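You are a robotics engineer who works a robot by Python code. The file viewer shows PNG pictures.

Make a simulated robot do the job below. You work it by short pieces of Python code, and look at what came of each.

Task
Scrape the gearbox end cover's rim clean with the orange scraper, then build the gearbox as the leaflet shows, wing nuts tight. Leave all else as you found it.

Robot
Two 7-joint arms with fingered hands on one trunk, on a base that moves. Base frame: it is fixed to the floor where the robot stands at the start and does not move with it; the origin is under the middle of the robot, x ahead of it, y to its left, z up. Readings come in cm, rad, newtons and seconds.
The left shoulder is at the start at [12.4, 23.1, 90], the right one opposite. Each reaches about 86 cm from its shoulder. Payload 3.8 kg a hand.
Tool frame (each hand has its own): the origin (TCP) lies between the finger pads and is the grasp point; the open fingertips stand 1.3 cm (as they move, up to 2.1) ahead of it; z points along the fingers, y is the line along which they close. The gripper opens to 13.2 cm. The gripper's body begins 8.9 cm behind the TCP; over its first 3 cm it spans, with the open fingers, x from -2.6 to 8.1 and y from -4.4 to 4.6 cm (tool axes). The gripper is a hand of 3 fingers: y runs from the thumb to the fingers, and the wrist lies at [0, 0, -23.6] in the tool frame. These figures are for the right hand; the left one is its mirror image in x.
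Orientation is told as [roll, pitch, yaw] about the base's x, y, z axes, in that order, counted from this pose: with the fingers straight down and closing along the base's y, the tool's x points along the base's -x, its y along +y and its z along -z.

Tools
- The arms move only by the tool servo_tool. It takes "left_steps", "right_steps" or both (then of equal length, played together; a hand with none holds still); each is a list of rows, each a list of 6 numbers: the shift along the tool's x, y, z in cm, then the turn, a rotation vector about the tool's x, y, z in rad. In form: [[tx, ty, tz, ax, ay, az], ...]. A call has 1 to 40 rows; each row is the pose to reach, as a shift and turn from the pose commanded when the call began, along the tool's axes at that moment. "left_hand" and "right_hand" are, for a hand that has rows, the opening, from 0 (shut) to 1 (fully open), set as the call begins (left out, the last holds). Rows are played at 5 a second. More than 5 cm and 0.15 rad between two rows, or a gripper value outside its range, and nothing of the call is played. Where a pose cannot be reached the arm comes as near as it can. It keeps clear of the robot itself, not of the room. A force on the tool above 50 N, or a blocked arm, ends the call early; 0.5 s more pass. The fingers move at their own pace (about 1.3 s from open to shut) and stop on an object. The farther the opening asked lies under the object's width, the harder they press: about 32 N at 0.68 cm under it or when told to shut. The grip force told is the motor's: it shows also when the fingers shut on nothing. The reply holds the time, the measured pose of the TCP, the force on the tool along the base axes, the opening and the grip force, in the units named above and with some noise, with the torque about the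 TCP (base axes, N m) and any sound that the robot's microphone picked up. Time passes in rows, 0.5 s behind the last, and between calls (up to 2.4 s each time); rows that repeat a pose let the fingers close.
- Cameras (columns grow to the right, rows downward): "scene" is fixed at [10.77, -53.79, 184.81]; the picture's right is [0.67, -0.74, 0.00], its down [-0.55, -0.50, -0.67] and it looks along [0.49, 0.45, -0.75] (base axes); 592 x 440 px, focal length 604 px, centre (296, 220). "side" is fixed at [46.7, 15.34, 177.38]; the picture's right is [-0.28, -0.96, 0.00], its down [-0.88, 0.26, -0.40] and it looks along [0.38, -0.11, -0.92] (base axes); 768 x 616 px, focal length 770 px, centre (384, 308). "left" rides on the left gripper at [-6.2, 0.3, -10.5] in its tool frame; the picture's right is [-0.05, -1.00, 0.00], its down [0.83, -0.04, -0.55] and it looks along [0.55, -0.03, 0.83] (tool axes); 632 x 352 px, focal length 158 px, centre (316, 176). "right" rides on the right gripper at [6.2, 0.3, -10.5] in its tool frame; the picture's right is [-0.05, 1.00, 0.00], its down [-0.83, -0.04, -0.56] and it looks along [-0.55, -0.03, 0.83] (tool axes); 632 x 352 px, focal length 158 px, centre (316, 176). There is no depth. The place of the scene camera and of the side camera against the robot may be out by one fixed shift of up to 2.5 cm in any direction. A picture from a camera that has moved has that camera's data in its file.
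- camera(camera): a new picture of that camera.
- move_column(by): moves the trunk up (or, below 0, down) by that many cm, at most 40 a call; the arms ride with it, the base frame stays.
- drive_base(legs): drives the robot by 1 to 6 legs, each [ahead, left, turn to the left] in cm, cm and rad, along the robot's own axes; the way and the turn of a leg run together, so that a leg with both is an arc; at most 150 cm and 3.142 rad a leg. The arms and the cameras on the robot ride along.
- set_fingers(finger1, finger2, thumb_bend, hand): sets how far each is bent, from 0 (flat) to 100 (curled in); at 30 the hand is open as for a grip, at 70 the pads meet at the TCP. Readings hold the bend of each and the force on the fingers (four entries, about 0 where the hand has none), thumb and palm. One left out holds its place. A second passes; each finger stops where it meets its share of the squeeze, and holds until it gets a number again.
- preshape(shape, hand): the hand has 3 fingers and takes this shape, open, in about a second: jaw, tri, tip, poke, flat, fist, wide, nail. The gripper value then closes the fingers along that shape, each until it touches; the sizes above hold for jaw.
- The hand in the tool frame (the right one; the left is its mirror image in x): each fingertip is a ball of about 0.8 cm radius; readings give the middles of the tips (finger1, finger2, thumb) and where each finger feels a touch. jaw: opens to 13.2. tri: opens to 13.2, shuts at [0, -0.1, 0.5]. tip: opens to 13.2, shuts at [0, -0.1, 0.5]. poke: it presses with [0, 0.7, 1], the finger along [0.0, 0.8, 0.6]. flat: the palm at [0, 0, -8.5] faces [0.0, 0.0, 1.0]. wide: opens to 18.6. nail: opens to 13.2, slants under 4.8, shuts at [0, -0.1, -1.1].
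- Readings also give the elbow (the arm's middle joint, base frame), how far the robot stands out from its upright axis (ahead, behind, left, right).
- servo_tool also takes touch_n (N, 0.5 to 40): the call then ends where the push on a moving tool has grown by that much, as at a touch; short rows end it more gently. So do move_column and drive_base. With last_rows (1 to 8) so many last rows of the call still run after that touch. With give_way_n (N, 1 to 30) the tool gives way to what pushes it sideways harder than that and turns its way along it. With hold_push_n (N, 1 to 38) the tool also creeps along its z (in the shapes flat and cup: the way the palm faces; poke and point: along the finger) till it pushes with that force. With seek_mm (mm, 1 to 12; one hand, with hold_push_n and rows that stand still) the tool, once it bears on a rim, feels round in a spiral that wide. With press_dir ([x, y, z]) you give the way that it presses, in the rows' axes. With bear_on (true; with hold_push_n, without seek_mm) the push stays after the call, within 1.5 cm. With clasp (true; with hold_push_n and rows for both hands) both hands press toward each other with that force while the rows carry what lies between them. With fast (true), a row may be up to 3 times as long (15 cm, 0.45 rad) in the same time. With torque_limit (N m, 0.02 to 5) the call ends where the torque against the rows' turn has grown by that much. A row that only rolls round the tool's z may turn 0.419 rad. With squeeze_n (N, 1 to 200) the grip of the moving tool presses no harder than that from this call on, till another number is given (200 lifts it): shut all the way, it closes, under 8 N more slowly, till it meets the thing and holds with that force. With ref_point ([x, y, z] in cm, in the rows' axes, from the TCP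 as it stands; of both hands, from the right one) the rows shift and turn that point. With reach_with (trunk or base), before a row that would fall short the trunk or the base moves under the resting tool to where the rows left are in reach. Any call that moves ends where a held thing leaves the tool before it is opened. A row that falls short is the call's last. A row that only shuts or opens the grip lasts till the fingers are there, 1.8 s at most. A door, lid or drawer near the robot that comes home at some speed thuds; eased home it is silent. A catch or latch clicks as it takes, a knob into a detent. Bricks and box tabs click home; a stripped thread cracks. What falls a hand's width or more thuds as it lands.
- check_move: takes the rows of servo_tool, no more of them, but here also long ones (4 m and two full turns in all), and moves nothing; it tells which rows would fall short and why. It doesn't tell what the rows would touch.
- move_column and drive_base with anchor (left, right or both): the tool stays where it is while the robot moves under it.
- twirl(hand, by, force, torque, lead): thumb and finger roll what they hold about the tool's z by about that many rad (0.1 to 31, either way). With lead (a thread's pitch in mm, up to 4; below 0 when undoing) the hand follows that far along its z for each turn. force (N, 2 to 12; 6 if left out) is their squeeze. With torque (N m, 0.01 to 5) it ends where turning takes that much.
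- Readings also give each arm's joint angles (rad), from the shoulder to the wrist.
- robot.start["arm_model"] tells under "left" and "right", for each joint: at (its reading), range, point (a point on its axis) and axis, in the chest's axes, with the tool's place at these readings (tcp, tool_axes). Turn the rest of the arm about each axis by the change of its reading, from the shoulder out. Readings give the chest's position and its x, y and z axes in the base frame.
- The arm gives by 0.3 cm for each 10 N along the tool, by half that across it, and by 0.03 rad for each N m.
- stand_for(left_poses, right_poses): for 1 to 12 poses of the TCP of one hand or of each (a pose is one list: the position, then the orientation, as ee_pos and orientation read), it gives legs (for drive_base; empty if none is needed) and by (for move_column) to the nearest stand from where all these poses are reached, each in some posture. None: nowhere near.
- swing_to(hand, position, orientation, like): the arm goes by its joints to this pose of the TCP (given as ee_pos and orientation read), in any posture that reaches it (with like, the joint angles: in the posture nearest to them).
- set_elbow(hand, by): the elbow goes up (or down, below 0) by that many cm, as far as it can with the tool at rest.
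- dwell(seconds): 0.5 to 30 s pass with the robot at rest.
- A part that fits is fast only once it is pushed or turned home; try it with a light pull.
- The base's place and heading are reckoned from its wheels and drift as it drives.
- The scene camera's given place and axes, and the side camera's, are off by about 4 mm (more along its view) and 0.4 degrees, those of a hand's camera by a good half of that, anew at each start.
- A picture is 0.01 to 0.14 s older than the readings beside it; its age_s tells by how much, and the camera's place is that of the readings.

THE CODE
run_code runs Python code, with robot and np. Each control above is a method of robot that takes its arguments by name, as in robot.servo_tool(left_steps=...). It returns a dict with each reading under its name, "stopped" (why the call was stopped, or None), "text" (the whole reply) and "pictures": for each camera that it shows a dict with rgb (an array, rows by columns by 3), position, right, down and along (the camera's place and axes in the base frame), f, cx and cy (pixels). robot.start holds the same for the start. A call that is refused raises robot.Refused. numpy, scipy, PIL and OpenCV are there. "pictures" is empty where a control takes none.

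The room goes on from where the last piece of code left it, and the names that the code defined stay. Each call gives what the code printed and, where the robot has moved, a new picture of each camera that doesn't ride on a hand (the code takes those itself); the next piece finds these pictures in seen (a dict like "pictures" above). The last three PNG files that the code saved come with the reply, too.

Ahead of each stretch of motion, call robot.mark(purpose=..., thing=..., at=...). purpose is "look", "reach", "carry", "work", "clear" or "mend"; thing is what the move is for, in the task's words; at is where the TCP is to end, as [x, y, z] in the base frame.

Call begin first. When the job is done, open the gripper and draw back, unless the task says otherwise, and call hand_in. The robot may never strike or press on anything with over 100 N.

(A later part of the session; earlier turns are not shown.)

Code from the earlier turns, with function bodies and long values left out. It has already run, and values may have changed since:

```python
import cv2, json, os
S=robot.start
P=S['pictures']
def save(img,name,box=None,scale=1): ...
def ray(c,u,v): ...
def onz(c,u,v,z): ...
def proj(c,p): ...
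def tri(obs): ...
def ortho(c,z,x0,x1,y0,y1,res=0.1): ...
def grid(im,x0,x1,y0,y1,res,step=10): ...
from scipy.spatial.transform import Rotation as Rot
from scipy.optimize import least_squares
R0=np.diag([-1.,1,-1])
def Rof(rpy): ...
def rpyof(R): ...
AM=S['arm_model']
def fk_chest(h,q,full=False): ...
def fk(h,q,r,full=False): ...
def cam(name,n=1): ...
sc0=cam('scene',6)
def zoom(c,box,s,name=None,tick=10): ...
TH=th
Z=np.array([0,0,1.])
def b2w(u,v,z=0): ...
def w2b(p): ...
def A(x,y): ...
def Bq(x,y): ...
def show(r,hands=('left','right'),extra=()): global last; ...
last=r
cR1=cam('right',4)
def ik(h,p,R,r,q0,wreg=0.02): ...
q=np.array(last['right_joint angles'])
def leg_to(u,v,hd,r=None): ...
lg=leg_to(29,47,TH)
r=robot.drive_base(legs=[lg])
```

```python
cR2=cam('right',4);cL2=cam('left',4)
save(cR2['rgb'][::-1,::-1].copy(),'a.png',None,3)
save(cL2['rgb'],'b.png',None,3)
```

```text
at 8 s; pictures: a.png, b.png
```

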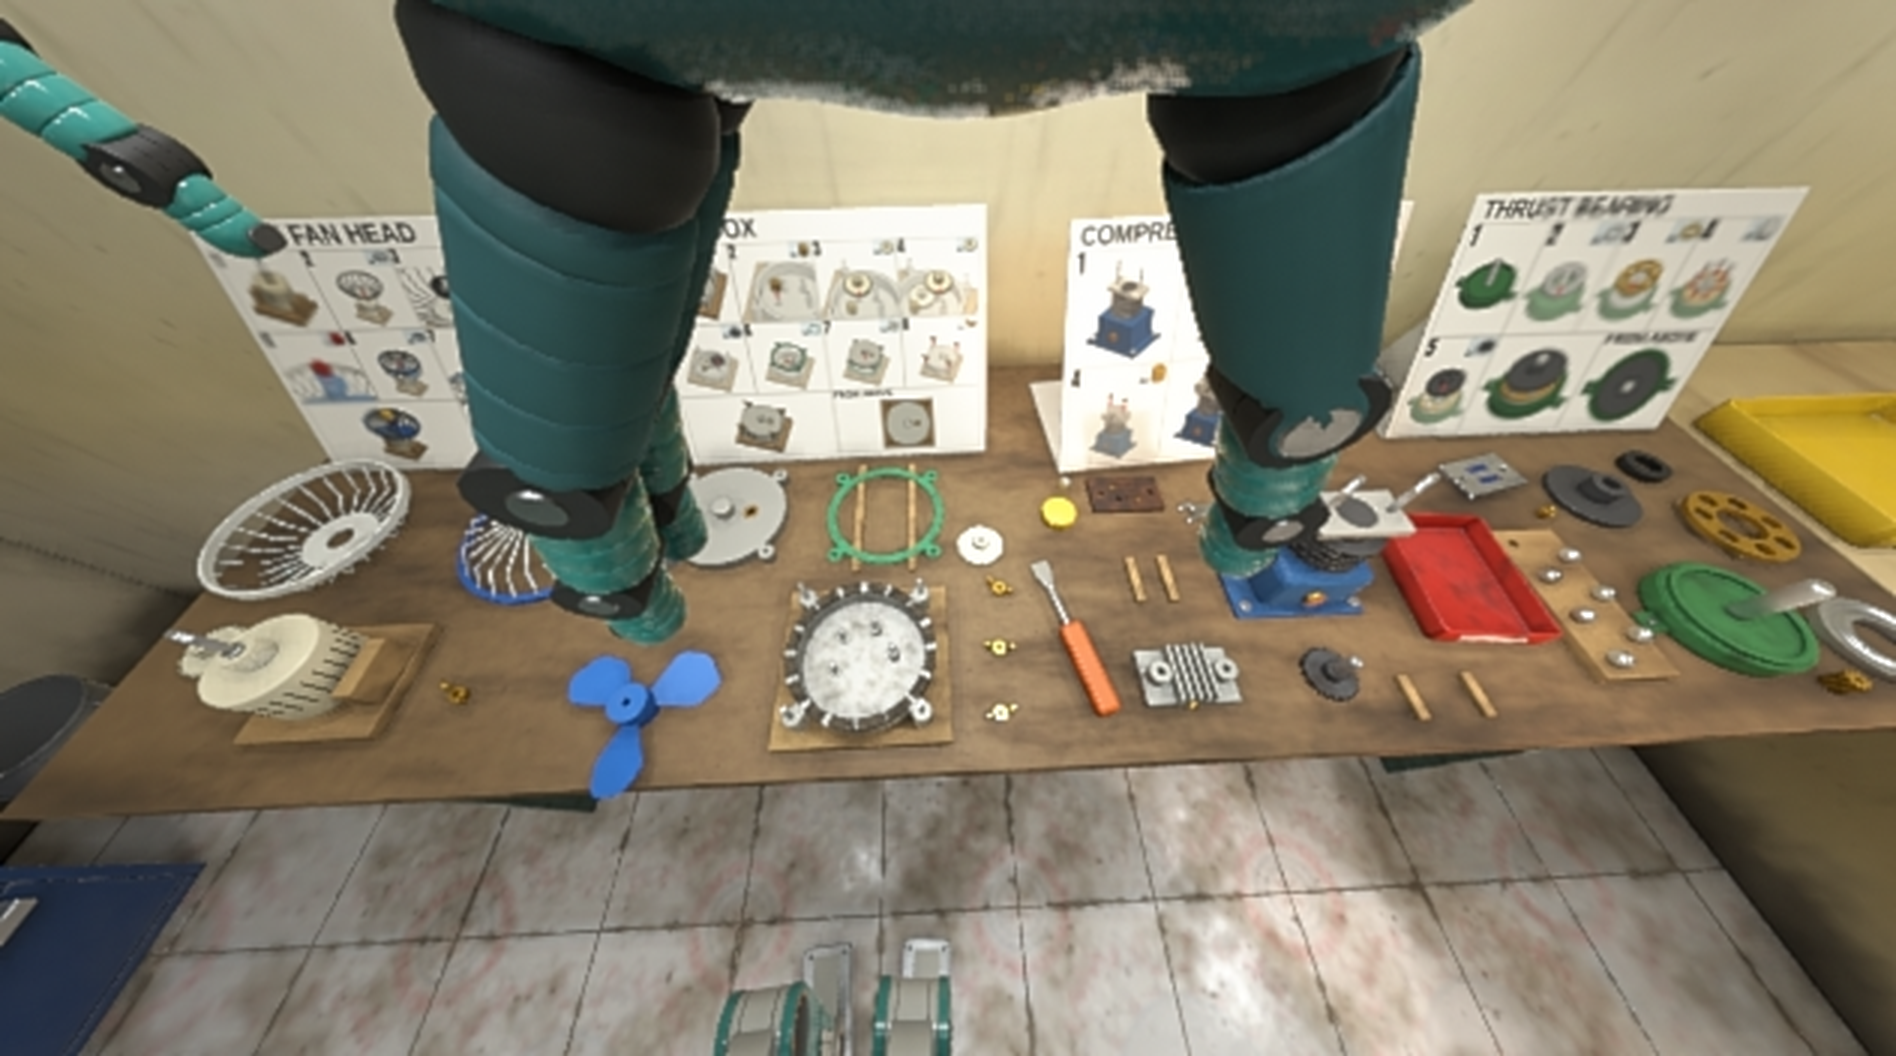

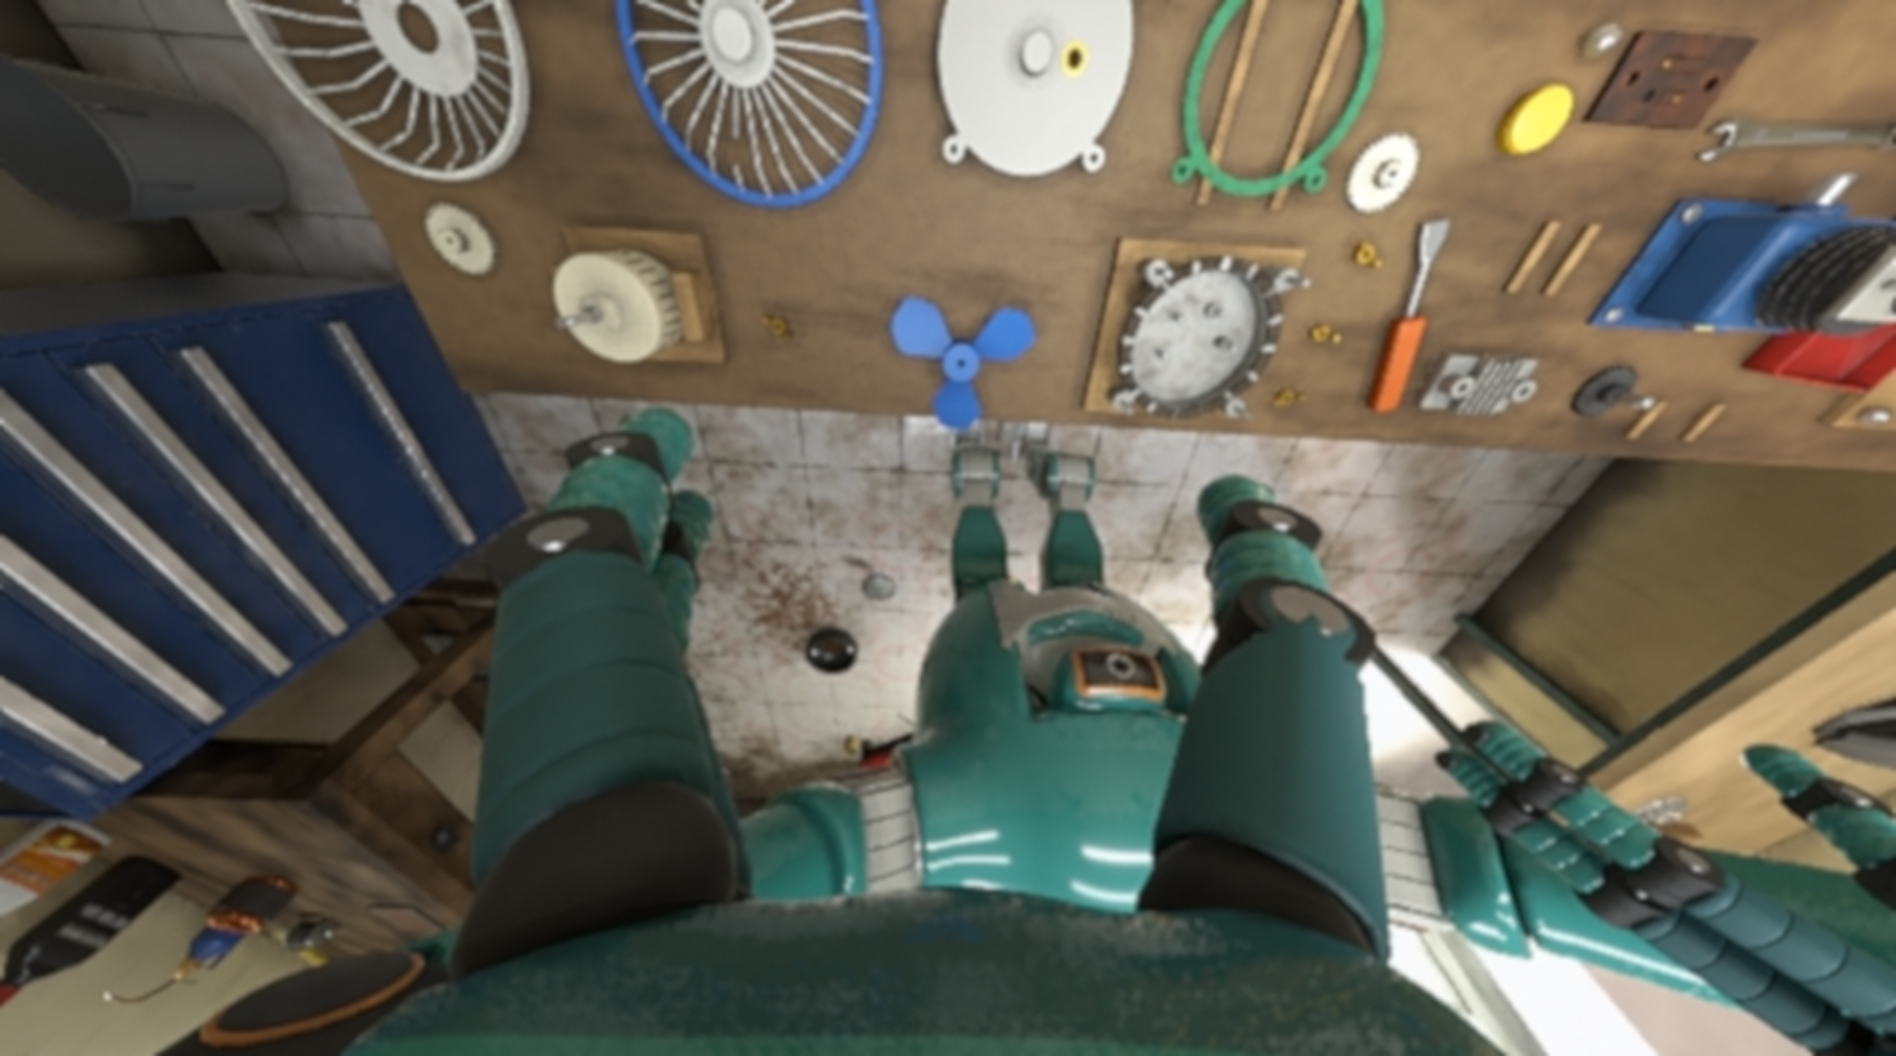

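```python
def Rf(x,y): return (632-x/3,352-y/3)
def Lf(x,y): return (x/3,y/3)
print('pinion?',w2b(onz(cR2,*Rf(1840,682),81)),'nut?',w2b(onz(cR2,*Rf(1546,512),80.6)))
for k,a,b,ref in [('gearW',(981,541),(1390,174),(88.7,-8.51,82.35)),('wing1',(1001,712),(1287,397),(69.46,-1.41,81.5)),('wing2',(999,647),(1322,333),(75.66,-4.5,81.51)),('wing3',(999,587),(1365,254),(82.22,-7.82,81.5)),('covh',(751,511),(1075,58),(104.79,16.79,82.35)),('wing4',(457,693),(777,325),(94.65,50.03,81.04)),('fan',(626,702),(961,363),(0,0,0))]:
    p,e=tri([(cR2,*Rf(*a)),(cL2,*Lf(*b))]);print(k,w2b(p),w2b(p)-w2b(ref),e)
print('gear2',w2b(onz(cL2,*Lf(456,238),81.7)))
zoom(cR2,(0,100,60,150),16,'a.png')
zoom(cL2,(125,55,185,105),16,'b.png')
```

```text
pinion? [ 65.13 -64.68  81.  ] nut? [ 88.54 -50.75  80.6 ]
gearW [87.15 25.53 81.9 ] [ 1.33  1.54 -0.45] [array([-0.2,  0.4]), array([-0.8,  0.5])]
wing1 [66.77 25.19 81.17] [ 1.46  1.5  -0.33] [array([-0.4,  0.7]), array([-0.8,  0.4])]
wing2 [73.67 24.62 81.22] [ 1.46  1.59 -0.29] [array([-0.4,  0.7]), array([-1. ,  0.6])]
wing3 [81.02 23.85 81.14] [ 1.49  1.55 -0.36] [array([-0.3,  0.4]), array([-0.8,  0.4])]
covh [92.95 55.04 82.39] [1.23 1.66 0.04] [array([-0.3,  0.3]), array([-0.6,  0.8])]
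wing4 [71.51 81.93 81.35] [1.22 1.18 0.31] [array([-1.2,  0.7]), array([-0.5,  0.8])]
fan [69.15 62.61 83.44] [69.15 62.61 83.44] [array([-1. ,  0.8]), array([-0.6,  0.8])]
gear2 [ 78.02 110.67  81.7 ]
at 8 s; pictures: a.png, b.png
```

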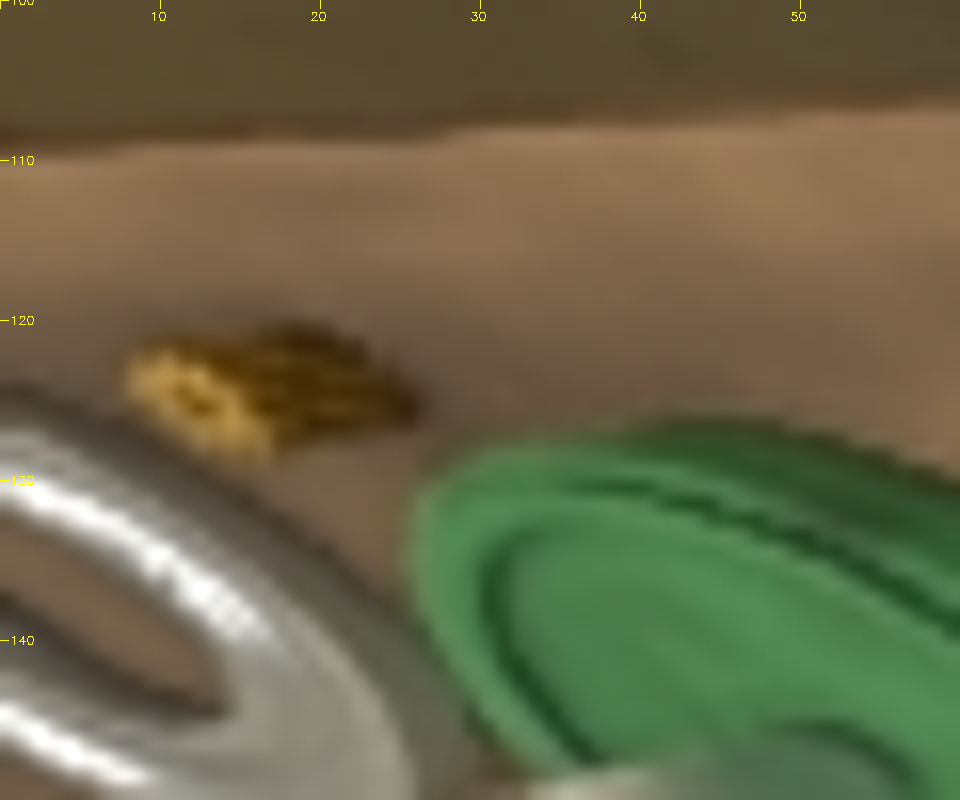

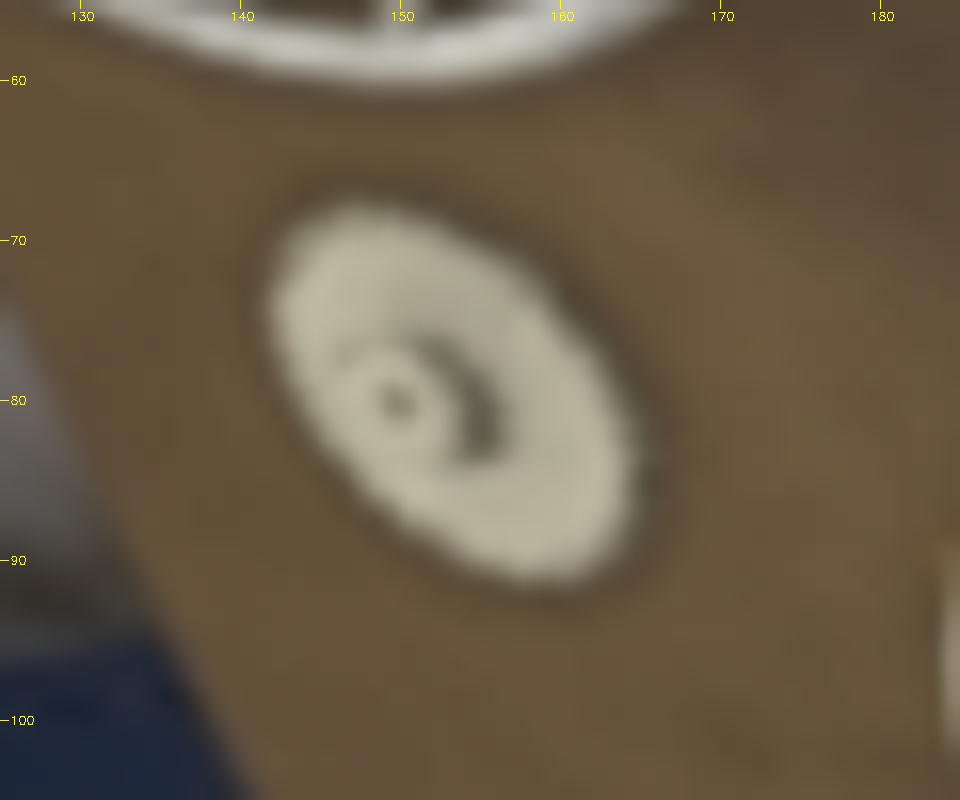

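```python
from scipy.interpolate import CubicSpline, PchipInterpolator
from scipy.spatial.transform import Slerp
import pickle
def read(n=4):
    global last
    rs=[robot.camera(camera='scene') for i in range(n)]
    return rs
rs=read(6)
print(rs[0].keys())
print(rs[0]['text'][:600])
if 'right_ee_pos' in rs[0]:
    for h in ('left','right'):
        print(np.array([x[h+'_ee_pos'] for x in rs]).std(0)*10,np.array([x[h+'_orientation'] for x in rs]).std(0)*1000)
cs=[robot.camera(camera='right')['pictures']['right'] for i in range(5)]
for c in cs: print(np.array2string(np.r_[c['position'],c['along'],c['right']],precision=4))
def Rb(yaw,tilt=0):
    # yaw against the bench normal; tilt>0: fingers point back, nose of the held tool down
    return Rot.from_euler('z',TH+yaw).as_matrix()@Rot.from_euler('y',tilt).as_matrix()@R0
OFF=np.array([1.4,1.55,-0.35])
HC=np.array([71.33,37.68,85.4])+OFF
q=np.array(last['right_joint angles'])
tipT=np.array([-11,0,1.2])
for tilt in (0.66,):
  for side in (1,-1):
    for a in np.linspace(0,np.pi,7):
        ang=np.pi+side*a
        tip=b2w(HC[0]+6.9*np.cos(ang),HC[1]+6.9*np.sin(ang),HC[2])
        R=Rb(side*(a-np.pi/2),tilt)
        q,e=ik('right',tip-R@tipT,R,last,q);pts=fk('right',q,last,True)[2];print(side,round(a,2),q,round(e,2),w2b(pts[3]),w2b(pts[5]))
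```

```text
dict_keys(['stopped', 'text', 'taken', 'pictures'])
taken
[ 63.08     9.28   132.26     0.5081  -0.2259  -0.8312   0.4066   0.9136   0.0002]
[ 63.08     9.28   132.26     0.5081  -0.2259  -0.8312   0.4066   0.9136   0.0002]
[ 63.08     9.28   132.26     0.5081  -0.2259  -0.8312   0.4066   0.9136   0.0002]
[ 63.08     9.28   132.26     0.5081  -0.2259  -0.8312   0.4066   0.9136   0.0002]
[ 63.08     9.28   132.26     0.5081  -0.2259  -0.8312   0.4066   0.9136   0.0002]
1 0.0 [ 1.57  1.1  -1.12  2.26  1.58 -0.94  1.48] 0.0 [ 60.78   3.22 110.8 ] [ 65.83  32.69 111.41]
1 0.52 [ 1.46  1.11 -0.98  2.12  1.97 -1.2   0.72] 0.0 [ 59.7    2.17 108.76] [ 70.03  30.12 111.41]
1 1.05 [ 1.48  1.04 -0.97  1.93  2.12 -1.59  0.18] 0.0 [ 60.9    3.78 108.18] [ 74.94  29.99 111.41]
1 1.57 [ 1.56  0.93 -1.02  1.72  2.08 -1.94 -0.31] 0.0 [ 63.23   7.26 108.43] [ 79.27  32.33 111.41]
1 2.09 [ 1.85  0.86 -1.39  1.56  2.01 -2.01 -0.94] 0.0 [ 65.59  11.62 114.64] [ 81.84  36.52 111.41]
1 2.62 [ 1.99  0.74 -1.57  1.47  1.8  -2.01 -1.49] 0.0 [ 66.78  16.39 117.44] [ 81.98  41.44 111.41]
1 3.14 [ 2.05  0.65 -1.63  1.49  1.57 -1.93 -1.93] 0.0 [ 67.14  19.57 118.67] [ 79.63  45.77 111.41]
-1 0.0 [ 2.08  0.74 -1.61  2.03  1.76 -1.91 -1.45] 0.0 [ 66.45  17.22 120.31] [ 65.83  45.77 111.41]
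-1 0.52 [ 2.08  0.66 -1.6   1.82  2.04 -1.86 -1.05] 0.0 [ 66.99  19.73 119.6 ] [ 70.02  48.34 111.41]
-1 1.05 [ 2.06  0.63 -1.6   1.63  2.25 -1.74 -0.72] 0.0 [ 67.23  20.52 118.75] [ 74.94  48.48 111.41]
-1 1.57 [ 2.04  0.65 -1.6   1.5   2.39 -1.57 -0.41] 0.0 [ 67.22  19.59 118.14] [ 79.27  46.13 111.41]
-1 2.09 [ 2.02  0.73 -1.62  1.47  2.46 -1.32 -0.09] 0.0 [ 66.8   17.   118.21] [ 81.84  41.94 111.41]
-1 2.62 [ 2.04  0.85 -1.68  1.55  2.47 -1.01  0.25] 0.0 [ 65.59  13.32 119.45] [ 81.98  37.02 111.41]
-1 3.14 [ 2.16  0.98 -1.88  1.71  2.42 -0.62  0.68] 0.0 [ 63.47  10.34 122.97] [ 79.63  32.69 111.41]
at 8 s; pictures: none, as the robot has not moved
```

```python
def pose(h,r=None):
    r=r or last
    return np.array(r[h+'_ee_pos'],float),Rof(r[h+'_orientation'])
def camR(c): return np.array([c['right'],c['down'],c['along']]).T
for h,c in (('right',cR2),('left',cL2)):
    p,R=pose(h);print(h,R.T@(c['position']-p),np.array2string(R.T@camR(c),precision=4))
    p,R=pose(h,S);c=P[h];print(h,R.T@(c['position']-p),np.array2string(R.T@camR(c),precision=4))
def rel(p0,R0_,p,R):
    return [float(x) for x in np.r_[R0_.T@(p-p0),Rot.from_matrix(R0_.T@R).as_rotvec()]]
def path(p0,Rs0,wps,step=3.0,astep=0.13,n=None,ease=True):
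    ps=[p0]+[np.array(w[0],float) for w in wps];Rs=[Rs0]+[w[1] for w in wps]
    s=[0]
    for i in range(1,len(ps)):
        s.append(s[-1]+max(np.linalg.norm(ps[i]-ps[i-1])/step,Rot.from_matrix(Rs[i-1].T@Rs[i]).magnitude()/astep,1e-3))
    s=np.array(s)
    fp=PchipInterpolator(s,np.array(ps)) if len(ps)>2 else (lambda t:ps[0]+(ps[1]-ps[0])*t/s[-1])
    rv=[np.zeros(3)]
    sl=Slerp(s,Rot.from_matrix(np.array(Rs)))
    n0=n or max(1,int(np.ceil(s[-1]))+(2 if ease and s[-1]>2 else 0))
    while True:
        if ease and n0>=4:
            w=np.ones(n0);w[0]=w[-1]=0.35;w[1]=w[-2]=0.75
            t=np.cumsum(w)/w.sum()*s[-1]
        else: t=np.arange(1,n0+1)/n0*s[-1]
        t=np.clip(t,0,s[-1])
        out=[(np.array(fp(x)),sl(x).as_matrix()) for x in t]
        ch=[(p0,Rs0)]+out
        ok=all(np.linalg.norm(b[0]-a[0])<4.8 and Rot.from_matrix(a[1].T@b[1]).magnitude()<0.146 for a,b in zip(ch,ch[1:]))
        if ok: return out
        n0+=1
def rows_for(h,wps,start=None,**k):
    p0,Rs0=start or pose(h)
    return [rel(p0,Rs0,p,R) for p,R in path(p0,Rs0,wps,**k)]
def go(h,wps,grip=None,step=3.0,astep=0.13,n=None,ease=True,hold=0,start=None,quiet=False,**kw):
    rows=rows_for(h,wps,start=start,step=step,astep=astep,n=n,ease=ease);rows+= [rows[-1]]*hold
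    a={h+'_steps':rows}
    if grip is not None: a[h+'_hand']=grip
    r=robot.servo_tool(**a,**kw)
    show(r,(h,),extra=(h+'_fingertips',h+'_finger forces',h+'_bend'))
    print('  bench',w2b(r[h+'_ee_pos']),'rows',len(rows))
    return r
def chk(h,wps,**k):
    r=robot.check_move(**{h+'_steps':rows_for(h,wps,**k)});print(r['text']);return r
def mark(purpose,thing,at): robot.mark(purpose=purpose,thing=thing,at=[round(float(x),1) for x in at])
SCyaw=np.radians(14.2)
G=b2w(73.3,15.95,82.3)
wps=[(G+Z*7,Rb(SCyaw))]
chk('right',wps)
mark('reach','orange scraper',G+Z*7)
r=go('right',wps,grip=0.32,step=3.5)
```

```text
right [  6.19   0.41 -10.59] [[-0.0507 -0.8289 -0.557 ]
 [ 0.9987 -0.0428 -0.0272]
 [-0.0013 -0.5577  0.8301]]
right [  6.23   0.32 -10.45] [[-0.0547 -0.8311 -0.5535]
 [ 0.9984 -0.0466 -0.0287]
 [-0.002  -0.5542  0.8324]]
left [ -6.47   0.24 -10.39] [[-0.0513  0.8308  0.5544]
 [-0.9987 -0.0422 -0.0291]
 [-0.0008 -0.5552  0.8318]]
left [ -6.3    0.39 -10.31] [[-0.0485  0.8318  0.553 ]
 [-0.9988 -0.0408 -0.0262]
 [ 0.0008 -0.5536  0.8328]]
every row is in reach
right fingertips at the last pose, as now bent (base frame): [[74.0, -4.0, 88.8], [76.4, -4.3, 88.8], [73.4, -18.9, 88.9]]
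t 11.3 stopped: None
right pos [ 74.5  -11.67  89.5 ] rpy [ 0.006  0.001 -0.121] F [-0.4, -0.9, 0.2] T [0.01, -0.01, 0.0] open 4.11 grip 0.1 q [ 1.71  1.53 -1.36  1.98  1.7  -1.39 -0.98]
  | right_bend: [57.0, 57.0, 58.0]
  | right_finger forces: [0.0, 0.1, 0.0, 0.0, 0.0, 0.1]
  | right_fingertips: [[1.17, 2.96, 0.51], [-1.22, 2.92, 0.51], [0.01, -2.98, 0.45]]
  | right joints allow a turn about the tool's z of: [3.84, -1.92]
  bench [73.71 15.93 89.5 ] rows 13
at 11 s; pictures: scene, side
```

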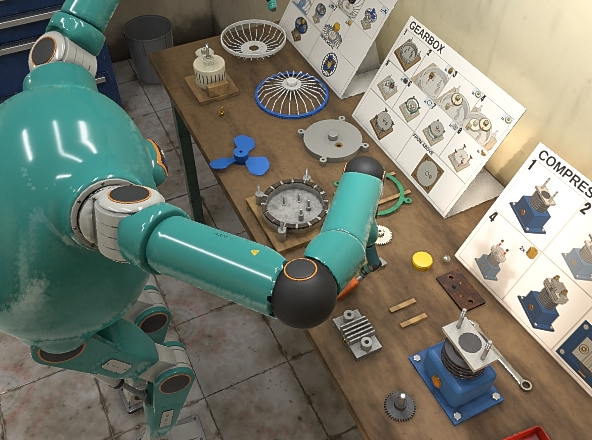

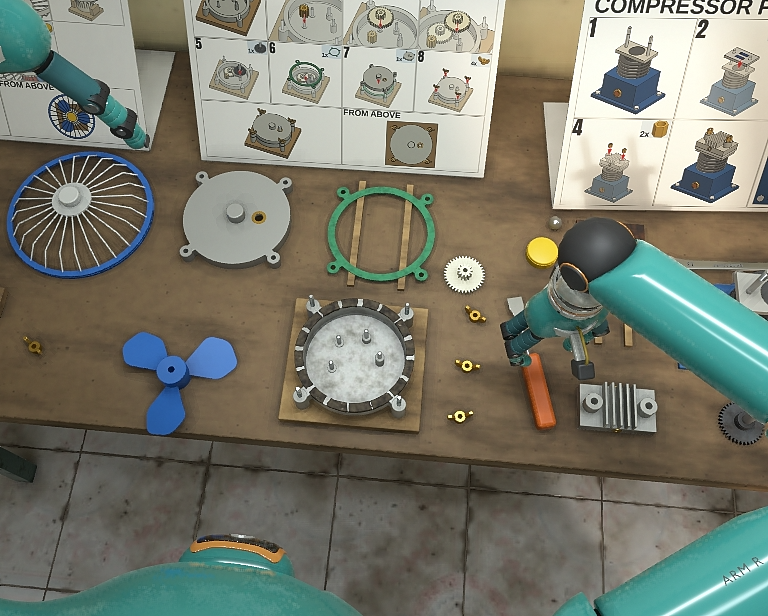

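```python
LOG=[]
def snap(h,n=3,tag=''):
    c=cam(h,n);c['tag']=tag;c['hand']=h;c['r']={k:v for k,v in last.items() if k!='pictures'};LOG.append(c);return c
c=cR3=snap('right',tag='over scraper')
p,R=pose('right');print(R.T@(c['position']-p),np.array2string(R.T@camR(c),precision=4))
save(c['rgb'][::-1,::-1].copy(),'a.png',None,3)
```

```text
[  6.35   0.45 -10.45] [[-0.051  -0.8303 -0.5549]
 [ 0.9987 -0.0419 -0.029 ]
 [ 0.0008 -0.5557  0.8314]]
at 11 s; pictures: a.png
```

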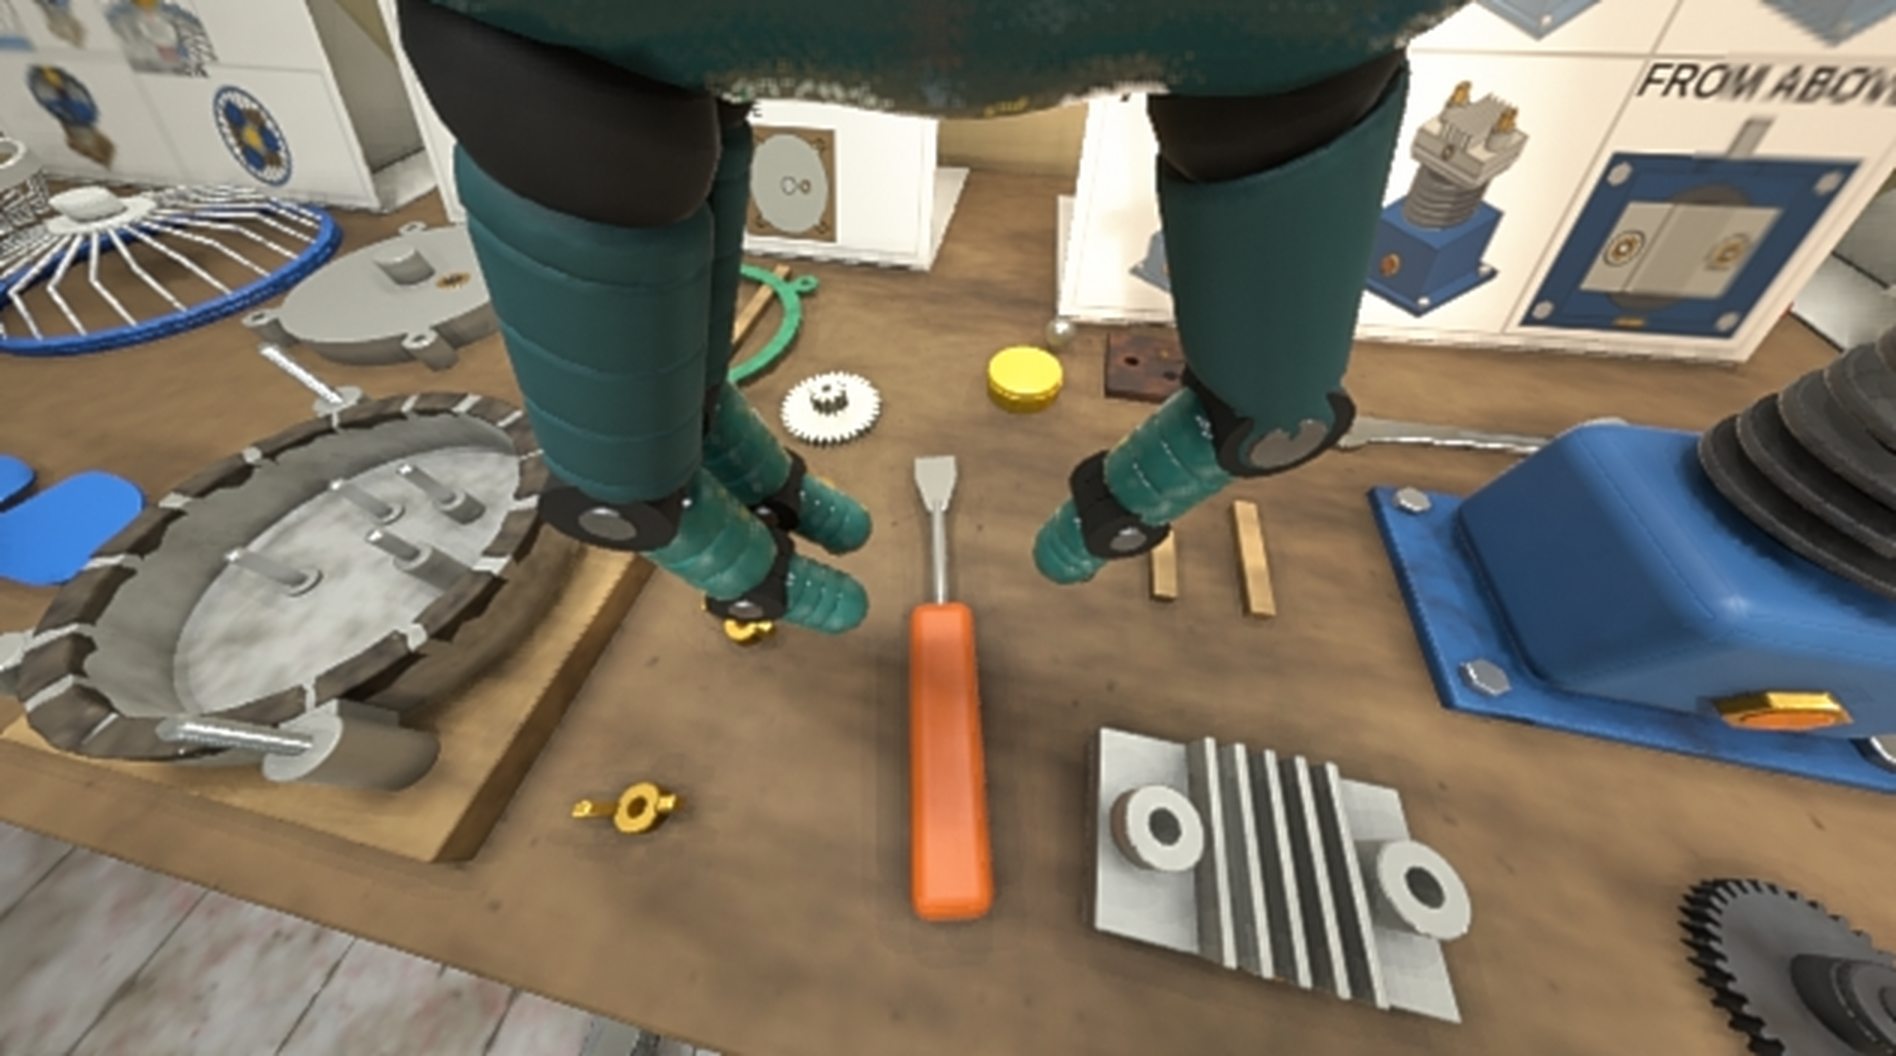

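```python
MOUNT={'right':[], 'left':[]}
c=cR3
for k,xy,z in [('tip',(935,457),81.25),('hfront',(941,603),82.0),('hrear',(953,905),82.15)]:
    print(k,w2b(onz(c,*Rf(*xy),z)))
for k,a,b in [('wing1',(637,808),(1001,712)),('gearW',(827,386),(981,541)),('covh',(453,281),(751,511)),('boss1',(1165,828),(1161,671)),('boss2',(1425,888),(1229,667)),('tip',(935,457),(1039,563))]:
    p,e=tri([(cR3,*Rf(*a)),(cR2,*Rf(*b))]);print(k,w2b(p),e)
p,R=pose('right')
Mr=(np.array([6.25,0.39,-10.5]),np.array([[-0.052,-0.8301,-0.5551],[0.9986,-0.0438,-0.0283],[-0.0008,-0.5559,0.8313]]))
def tcp_from(c,M):
    Rc=camR(c);u_,s_,v_=np.linalg.svd(Rc@M[1].T);R=u_@v_
    return c['position']-R@M[0],R
p,R=tcp_from(c,Mr);print(w2b(p),rpyof(R))
im=zoom(c,(250,130,390,200),10)
for t in last['right_fingertips']:
    w=p+R@np.array(t);uv=proj(c,w);d=np.linalg.norm(w-c['position'])
    cv2.circle(im,(int((uv[0]-250)*10),int((uv[1]-130)*10)),int(0.8/d*c['f']*10),(255,0,0),1)
save(im,'a.png')
```

```text
tip [83.96 18.83 81.25]
hfront [75.48 16.73 82.  ]
hrear [65.99 14.4  82.15]
wing1 [66.44 25.36 81.5 ] [array([-0.1,  0.8]), array([-0.1, -0.2])]
gearW [86.79 25.62 82.42] [array([ 0.5, -0.6]), array([-0.1,  0.3])]
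covh [92.88 55.23 82.18] [array([-0.1,  0.2]), array([ 0. , -0.1])]
boss1 [68.99  9.04 84.38] [array([0.7, 0.4]), array([-0.2, -0.1])]
boss2 [69.04  2.   84.06] [array([-1.6,  0.9]), array([ 0.3, -0.4])]
tip [83.65 18.76 81.59] [array([ 0.1, -0.1]), array([-0.,  0.])]
[73.59 15.95 89.45] [ 0.    0.   -0.12]
at 11 s; pictures: a.png
```

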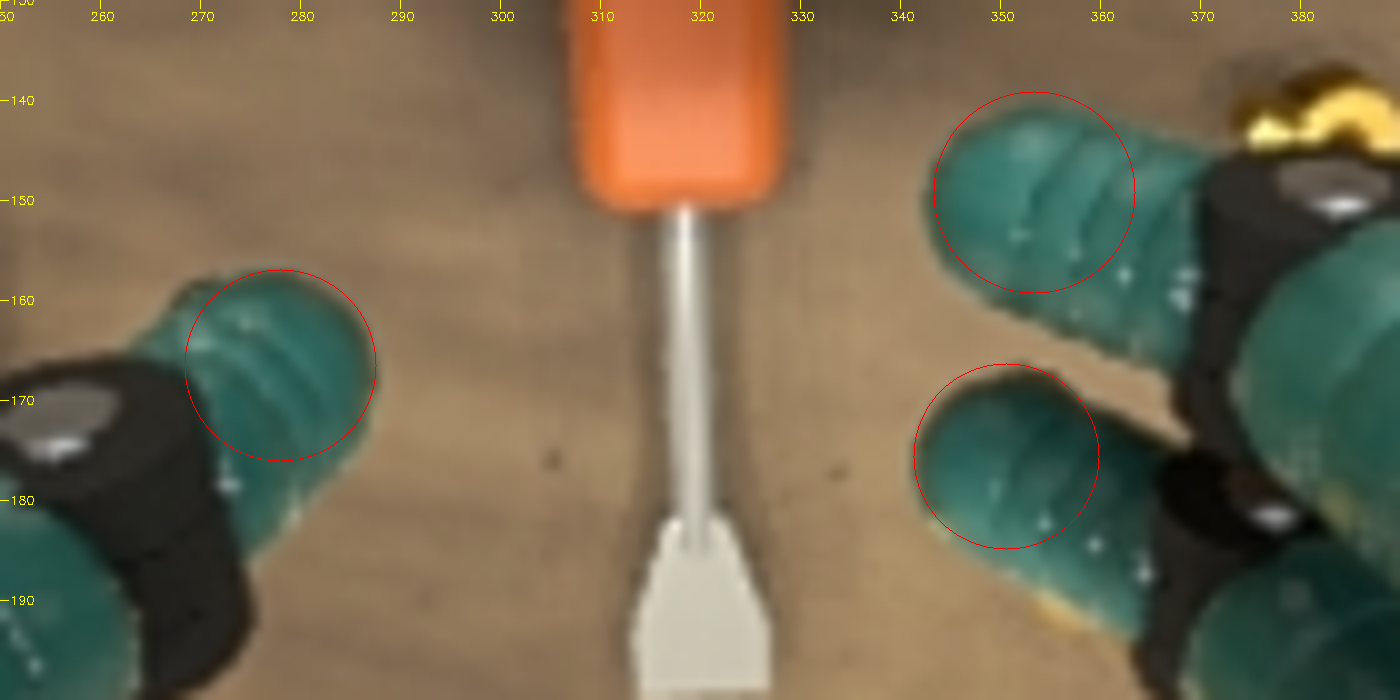

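```python
SCyaw=np.radians(13.9)
p0,R_0=tcp_from(cR3,Mr)
G=b2w(72.8,16.07,82.0)
pts=path(p0,R_0,[(G+Z*1.0,Rb(SCyaw))],step=1.5)
pts+=[(G+Z*z,Rb(SCyaw)) for z in np.arange(0.8,-0.65,-0.15)]
rows=[rel(p0,R_0,p,R) for p,R in pts]
mark('reach','orange scraper',G)
lastrow=list(rows[-1]);lastrow[2]-=0.2
r=robot.servo_tool(right_steps=rows+[lastrow],touch_n=3,last_rows=1);show(r,('right',),extra=('right_fingertips','right_finger forces'));print(w2b(r['right_ee_pos']))
c=snap('right',tag='at scraper');p,R=tcp_from(c,Mr);print(w2b(p),rpyof(R))
save(c['rgb'][::-1,::-1].copy(),'a.png',(166,60,466,352),3)
```

```text
t 16.6 stopped: None
right pos [ 73.73 -11.07  81.68] rpy [-0.006  0.001 -0.129] F [0.9, 0.3, 0.2] T [-0.03, 0.05, -0.01] open 4.14 grip 0.1 q [ 1.57  1.46 -1.44  1.99  1.54 -1.23 -0.91]
  | right_finger forces: [0.0, 0.0, 0.0, 0.1, 0.0, 0.0]
  | right_fingertips: [[1.17, 2.96, 0.51], [-1.22, 2.92, 0.51], [0.01, -2.98, 0.45]]
  | right joints allow a turn about the tool's z of: [3.84, -2.094]
[72.77 16.21 81.68]
[72.71 16.07 81.6 ] [-0.01 -0.   -0.13]
at 17 s; pictures: scene, side, a.png
```

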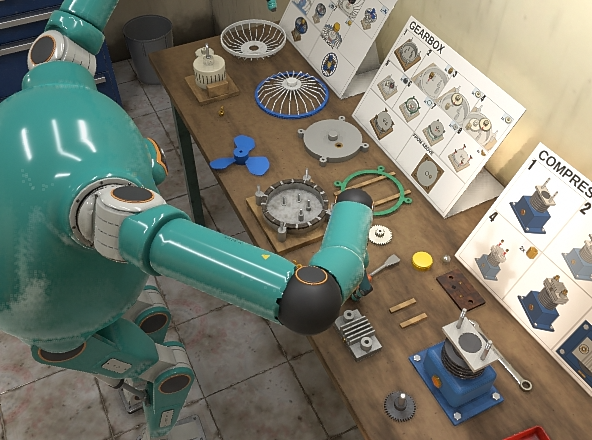

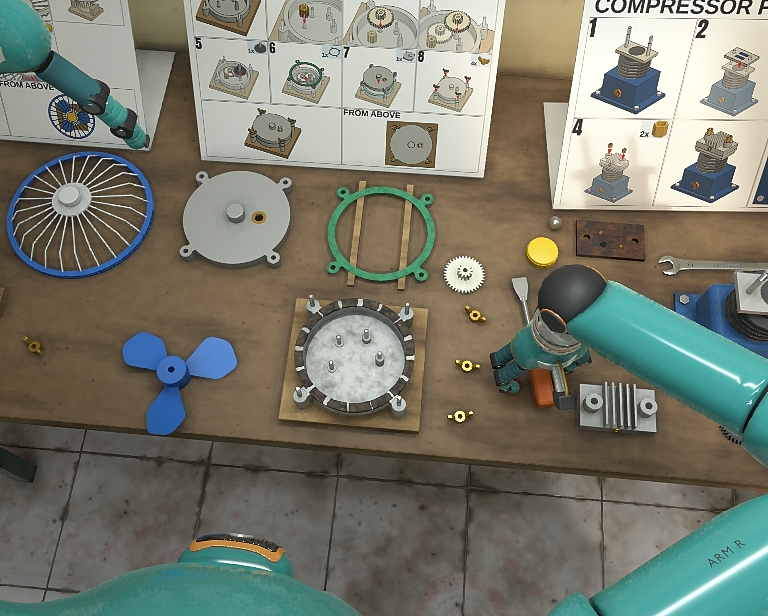

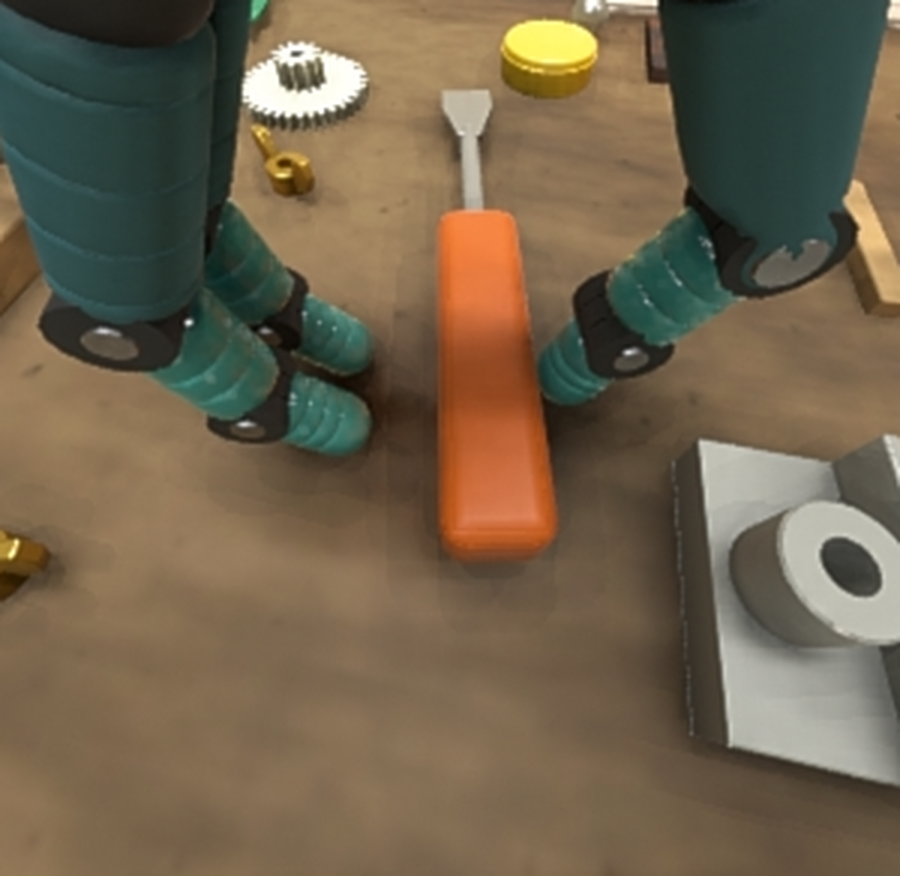

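```python
cR4=c
def Rc(x,y): return Rf((166*3+x),(60*3+y))
for z in (80.0,80.3):
  for k,xy,dz in [('tipL',(441,91),0.95),('tipR',(491,90),0.95),('hfront',(477,211),1.7),('hrear',(498,535),1.8)]:
    print(z,k,w2b(onz(c,*Rc(*xy),z+dz)))
for k,a,b in [('gearW',(297,53),(827,386)),]:
    p_,e=tri([(cR4,*Rc(*a)),(cR3,*Rf(*b))]);print(k,w2b(p_),e)
s1=cam('side',3)
zoom(s1,(490,260,600,420),7,'a.png')
```

```text
80.0 tipL [87.33 19.34 80.95]
80.0 tipR [87.87 17.17 80.95]
80.0 hfront [78.87 16.42 81.7 ]
80.0 hrear [68.92 14.41 81.8 ]
80.3 tipL [86.77 19.23 81.25]
80.3 tipR [87.29 17.11 81.25]
80.3 hfront [78.51 16.38 82.  ]
80.3 hrear [68.85 14.43 82.1 ]
gearW [87.71 26.02 81.74] [array([0., 0.]), array([ 0., -0.])]
at 17 s; pictures: a.png
```

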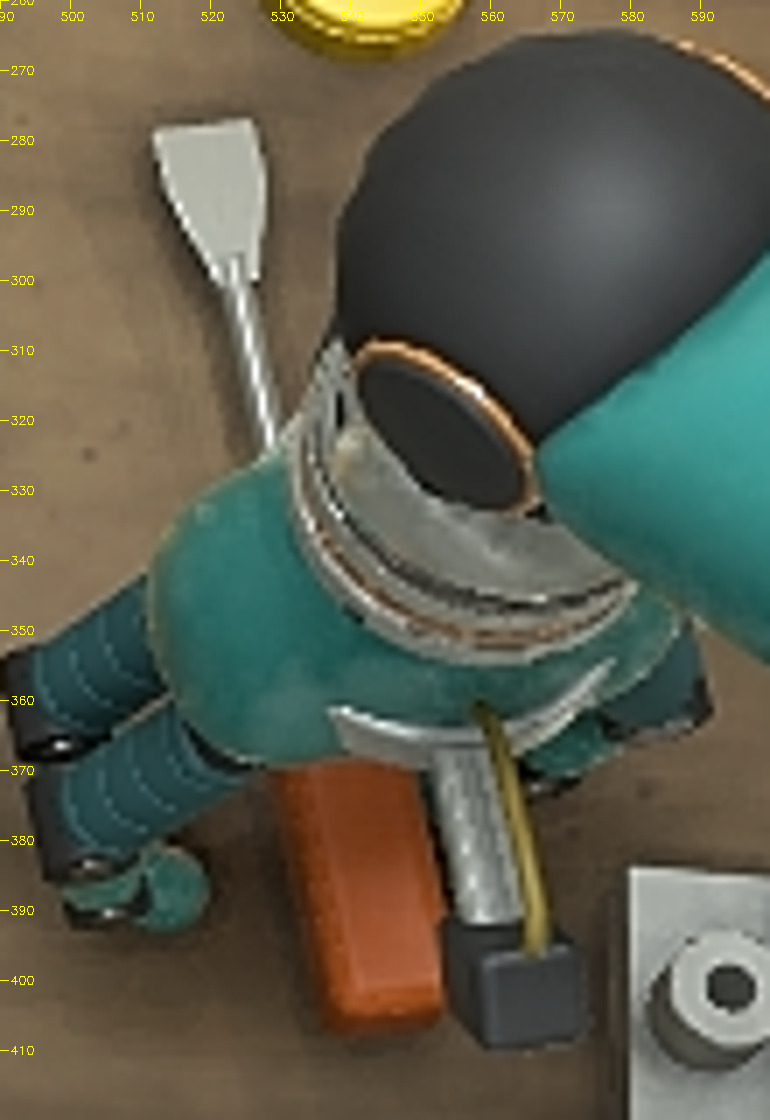

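```python
SCyaw=np.radians(11.7)
G=b2w(76.2,15.88,81.47)
mark('reach','orange scraper',G)
r=go('right',[(G,Rb(SCyaw))],step=1.2,start=tcp_from(cR4,Mr))
c=snap('right',1,tag='pregrip');save(c['rgb'][::-1,::-1].copy(),'b.png',(166,60,466,352),2)
e=w2b(onz(c,316,150,81.8))
mark('work','orange scraper',G)
r=robot.servo_tool(right_steps=[[0]*6]*3,right_hand=0.0);show(r,('right',),extra=('right_fingertips','right_finger forces','touch'))
c=cR5=snap('right',tag='gripped scraper');p,R=tcp_from(c,Mr);print(w2b(p),rpyof(R))
save(c['rgb'][::-1,::-1].copy(),'a.png',(166,60,466,352),3)
```

```text
t 18.0 stopped: None
right pos [ 76.9  -12.55  81.44] rpy [ 0.001 -0.002 -0.161] F [-0.3, -0.3, 1.9] T [0.03, 0.03, 0.02] open 4.14 grip 0.0 q [ 1.58  1.39 -1.42  1.84  1.57 -1.25 -0.96]
  | right_bend: [57.0, 57.0, 57.0]
  | right_finger forces: [1.3, 0.4, 0.0, 0.0, 0.6, 0.1]
  | right_fingertips: [[1.17, 2.96, 0.51], [-1.22, 2.92, 0.51], [0.01, -2.98, 0.45]]
  | right joints allow a turn about the tool's z of: [3.84, -1.92]
  bench [76.26 15.97 81.44] rows 5
t 19.1 stopped: None
right pos [ 76.77 -12.54  81.56] rpy [-0.001 -0.005 -0.161] F [1.0, -1.4, 3.2] T [-0.1, 0.0, -0.01] open 1.79 grip 23.1 q [ 1.58  1.39 -1.42  1.84  1.57 -1.25 -0.96]
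  | right_finger forces: [1.0, 1.2, 0.0, 0.0, 5.9, 0.1]
  | right_fingertips: [[1.19, 1.87, 0.61], [-1.18, 1.88, 0.65], [0.03, -1.95, 0.46]]
  | right_touch: [[1.2, 1.14, 0.67], [-1.09, 1.2, 0.53], [0.05, -1.9, 1.24]]
  | right joints allow a turn about the tool's z of: [3.84, -1.92]
[76.23 15.86 81.49] [-0.   -0.   -0.16]
at 19 s; pictures: scene, side, b.png, a.png
```

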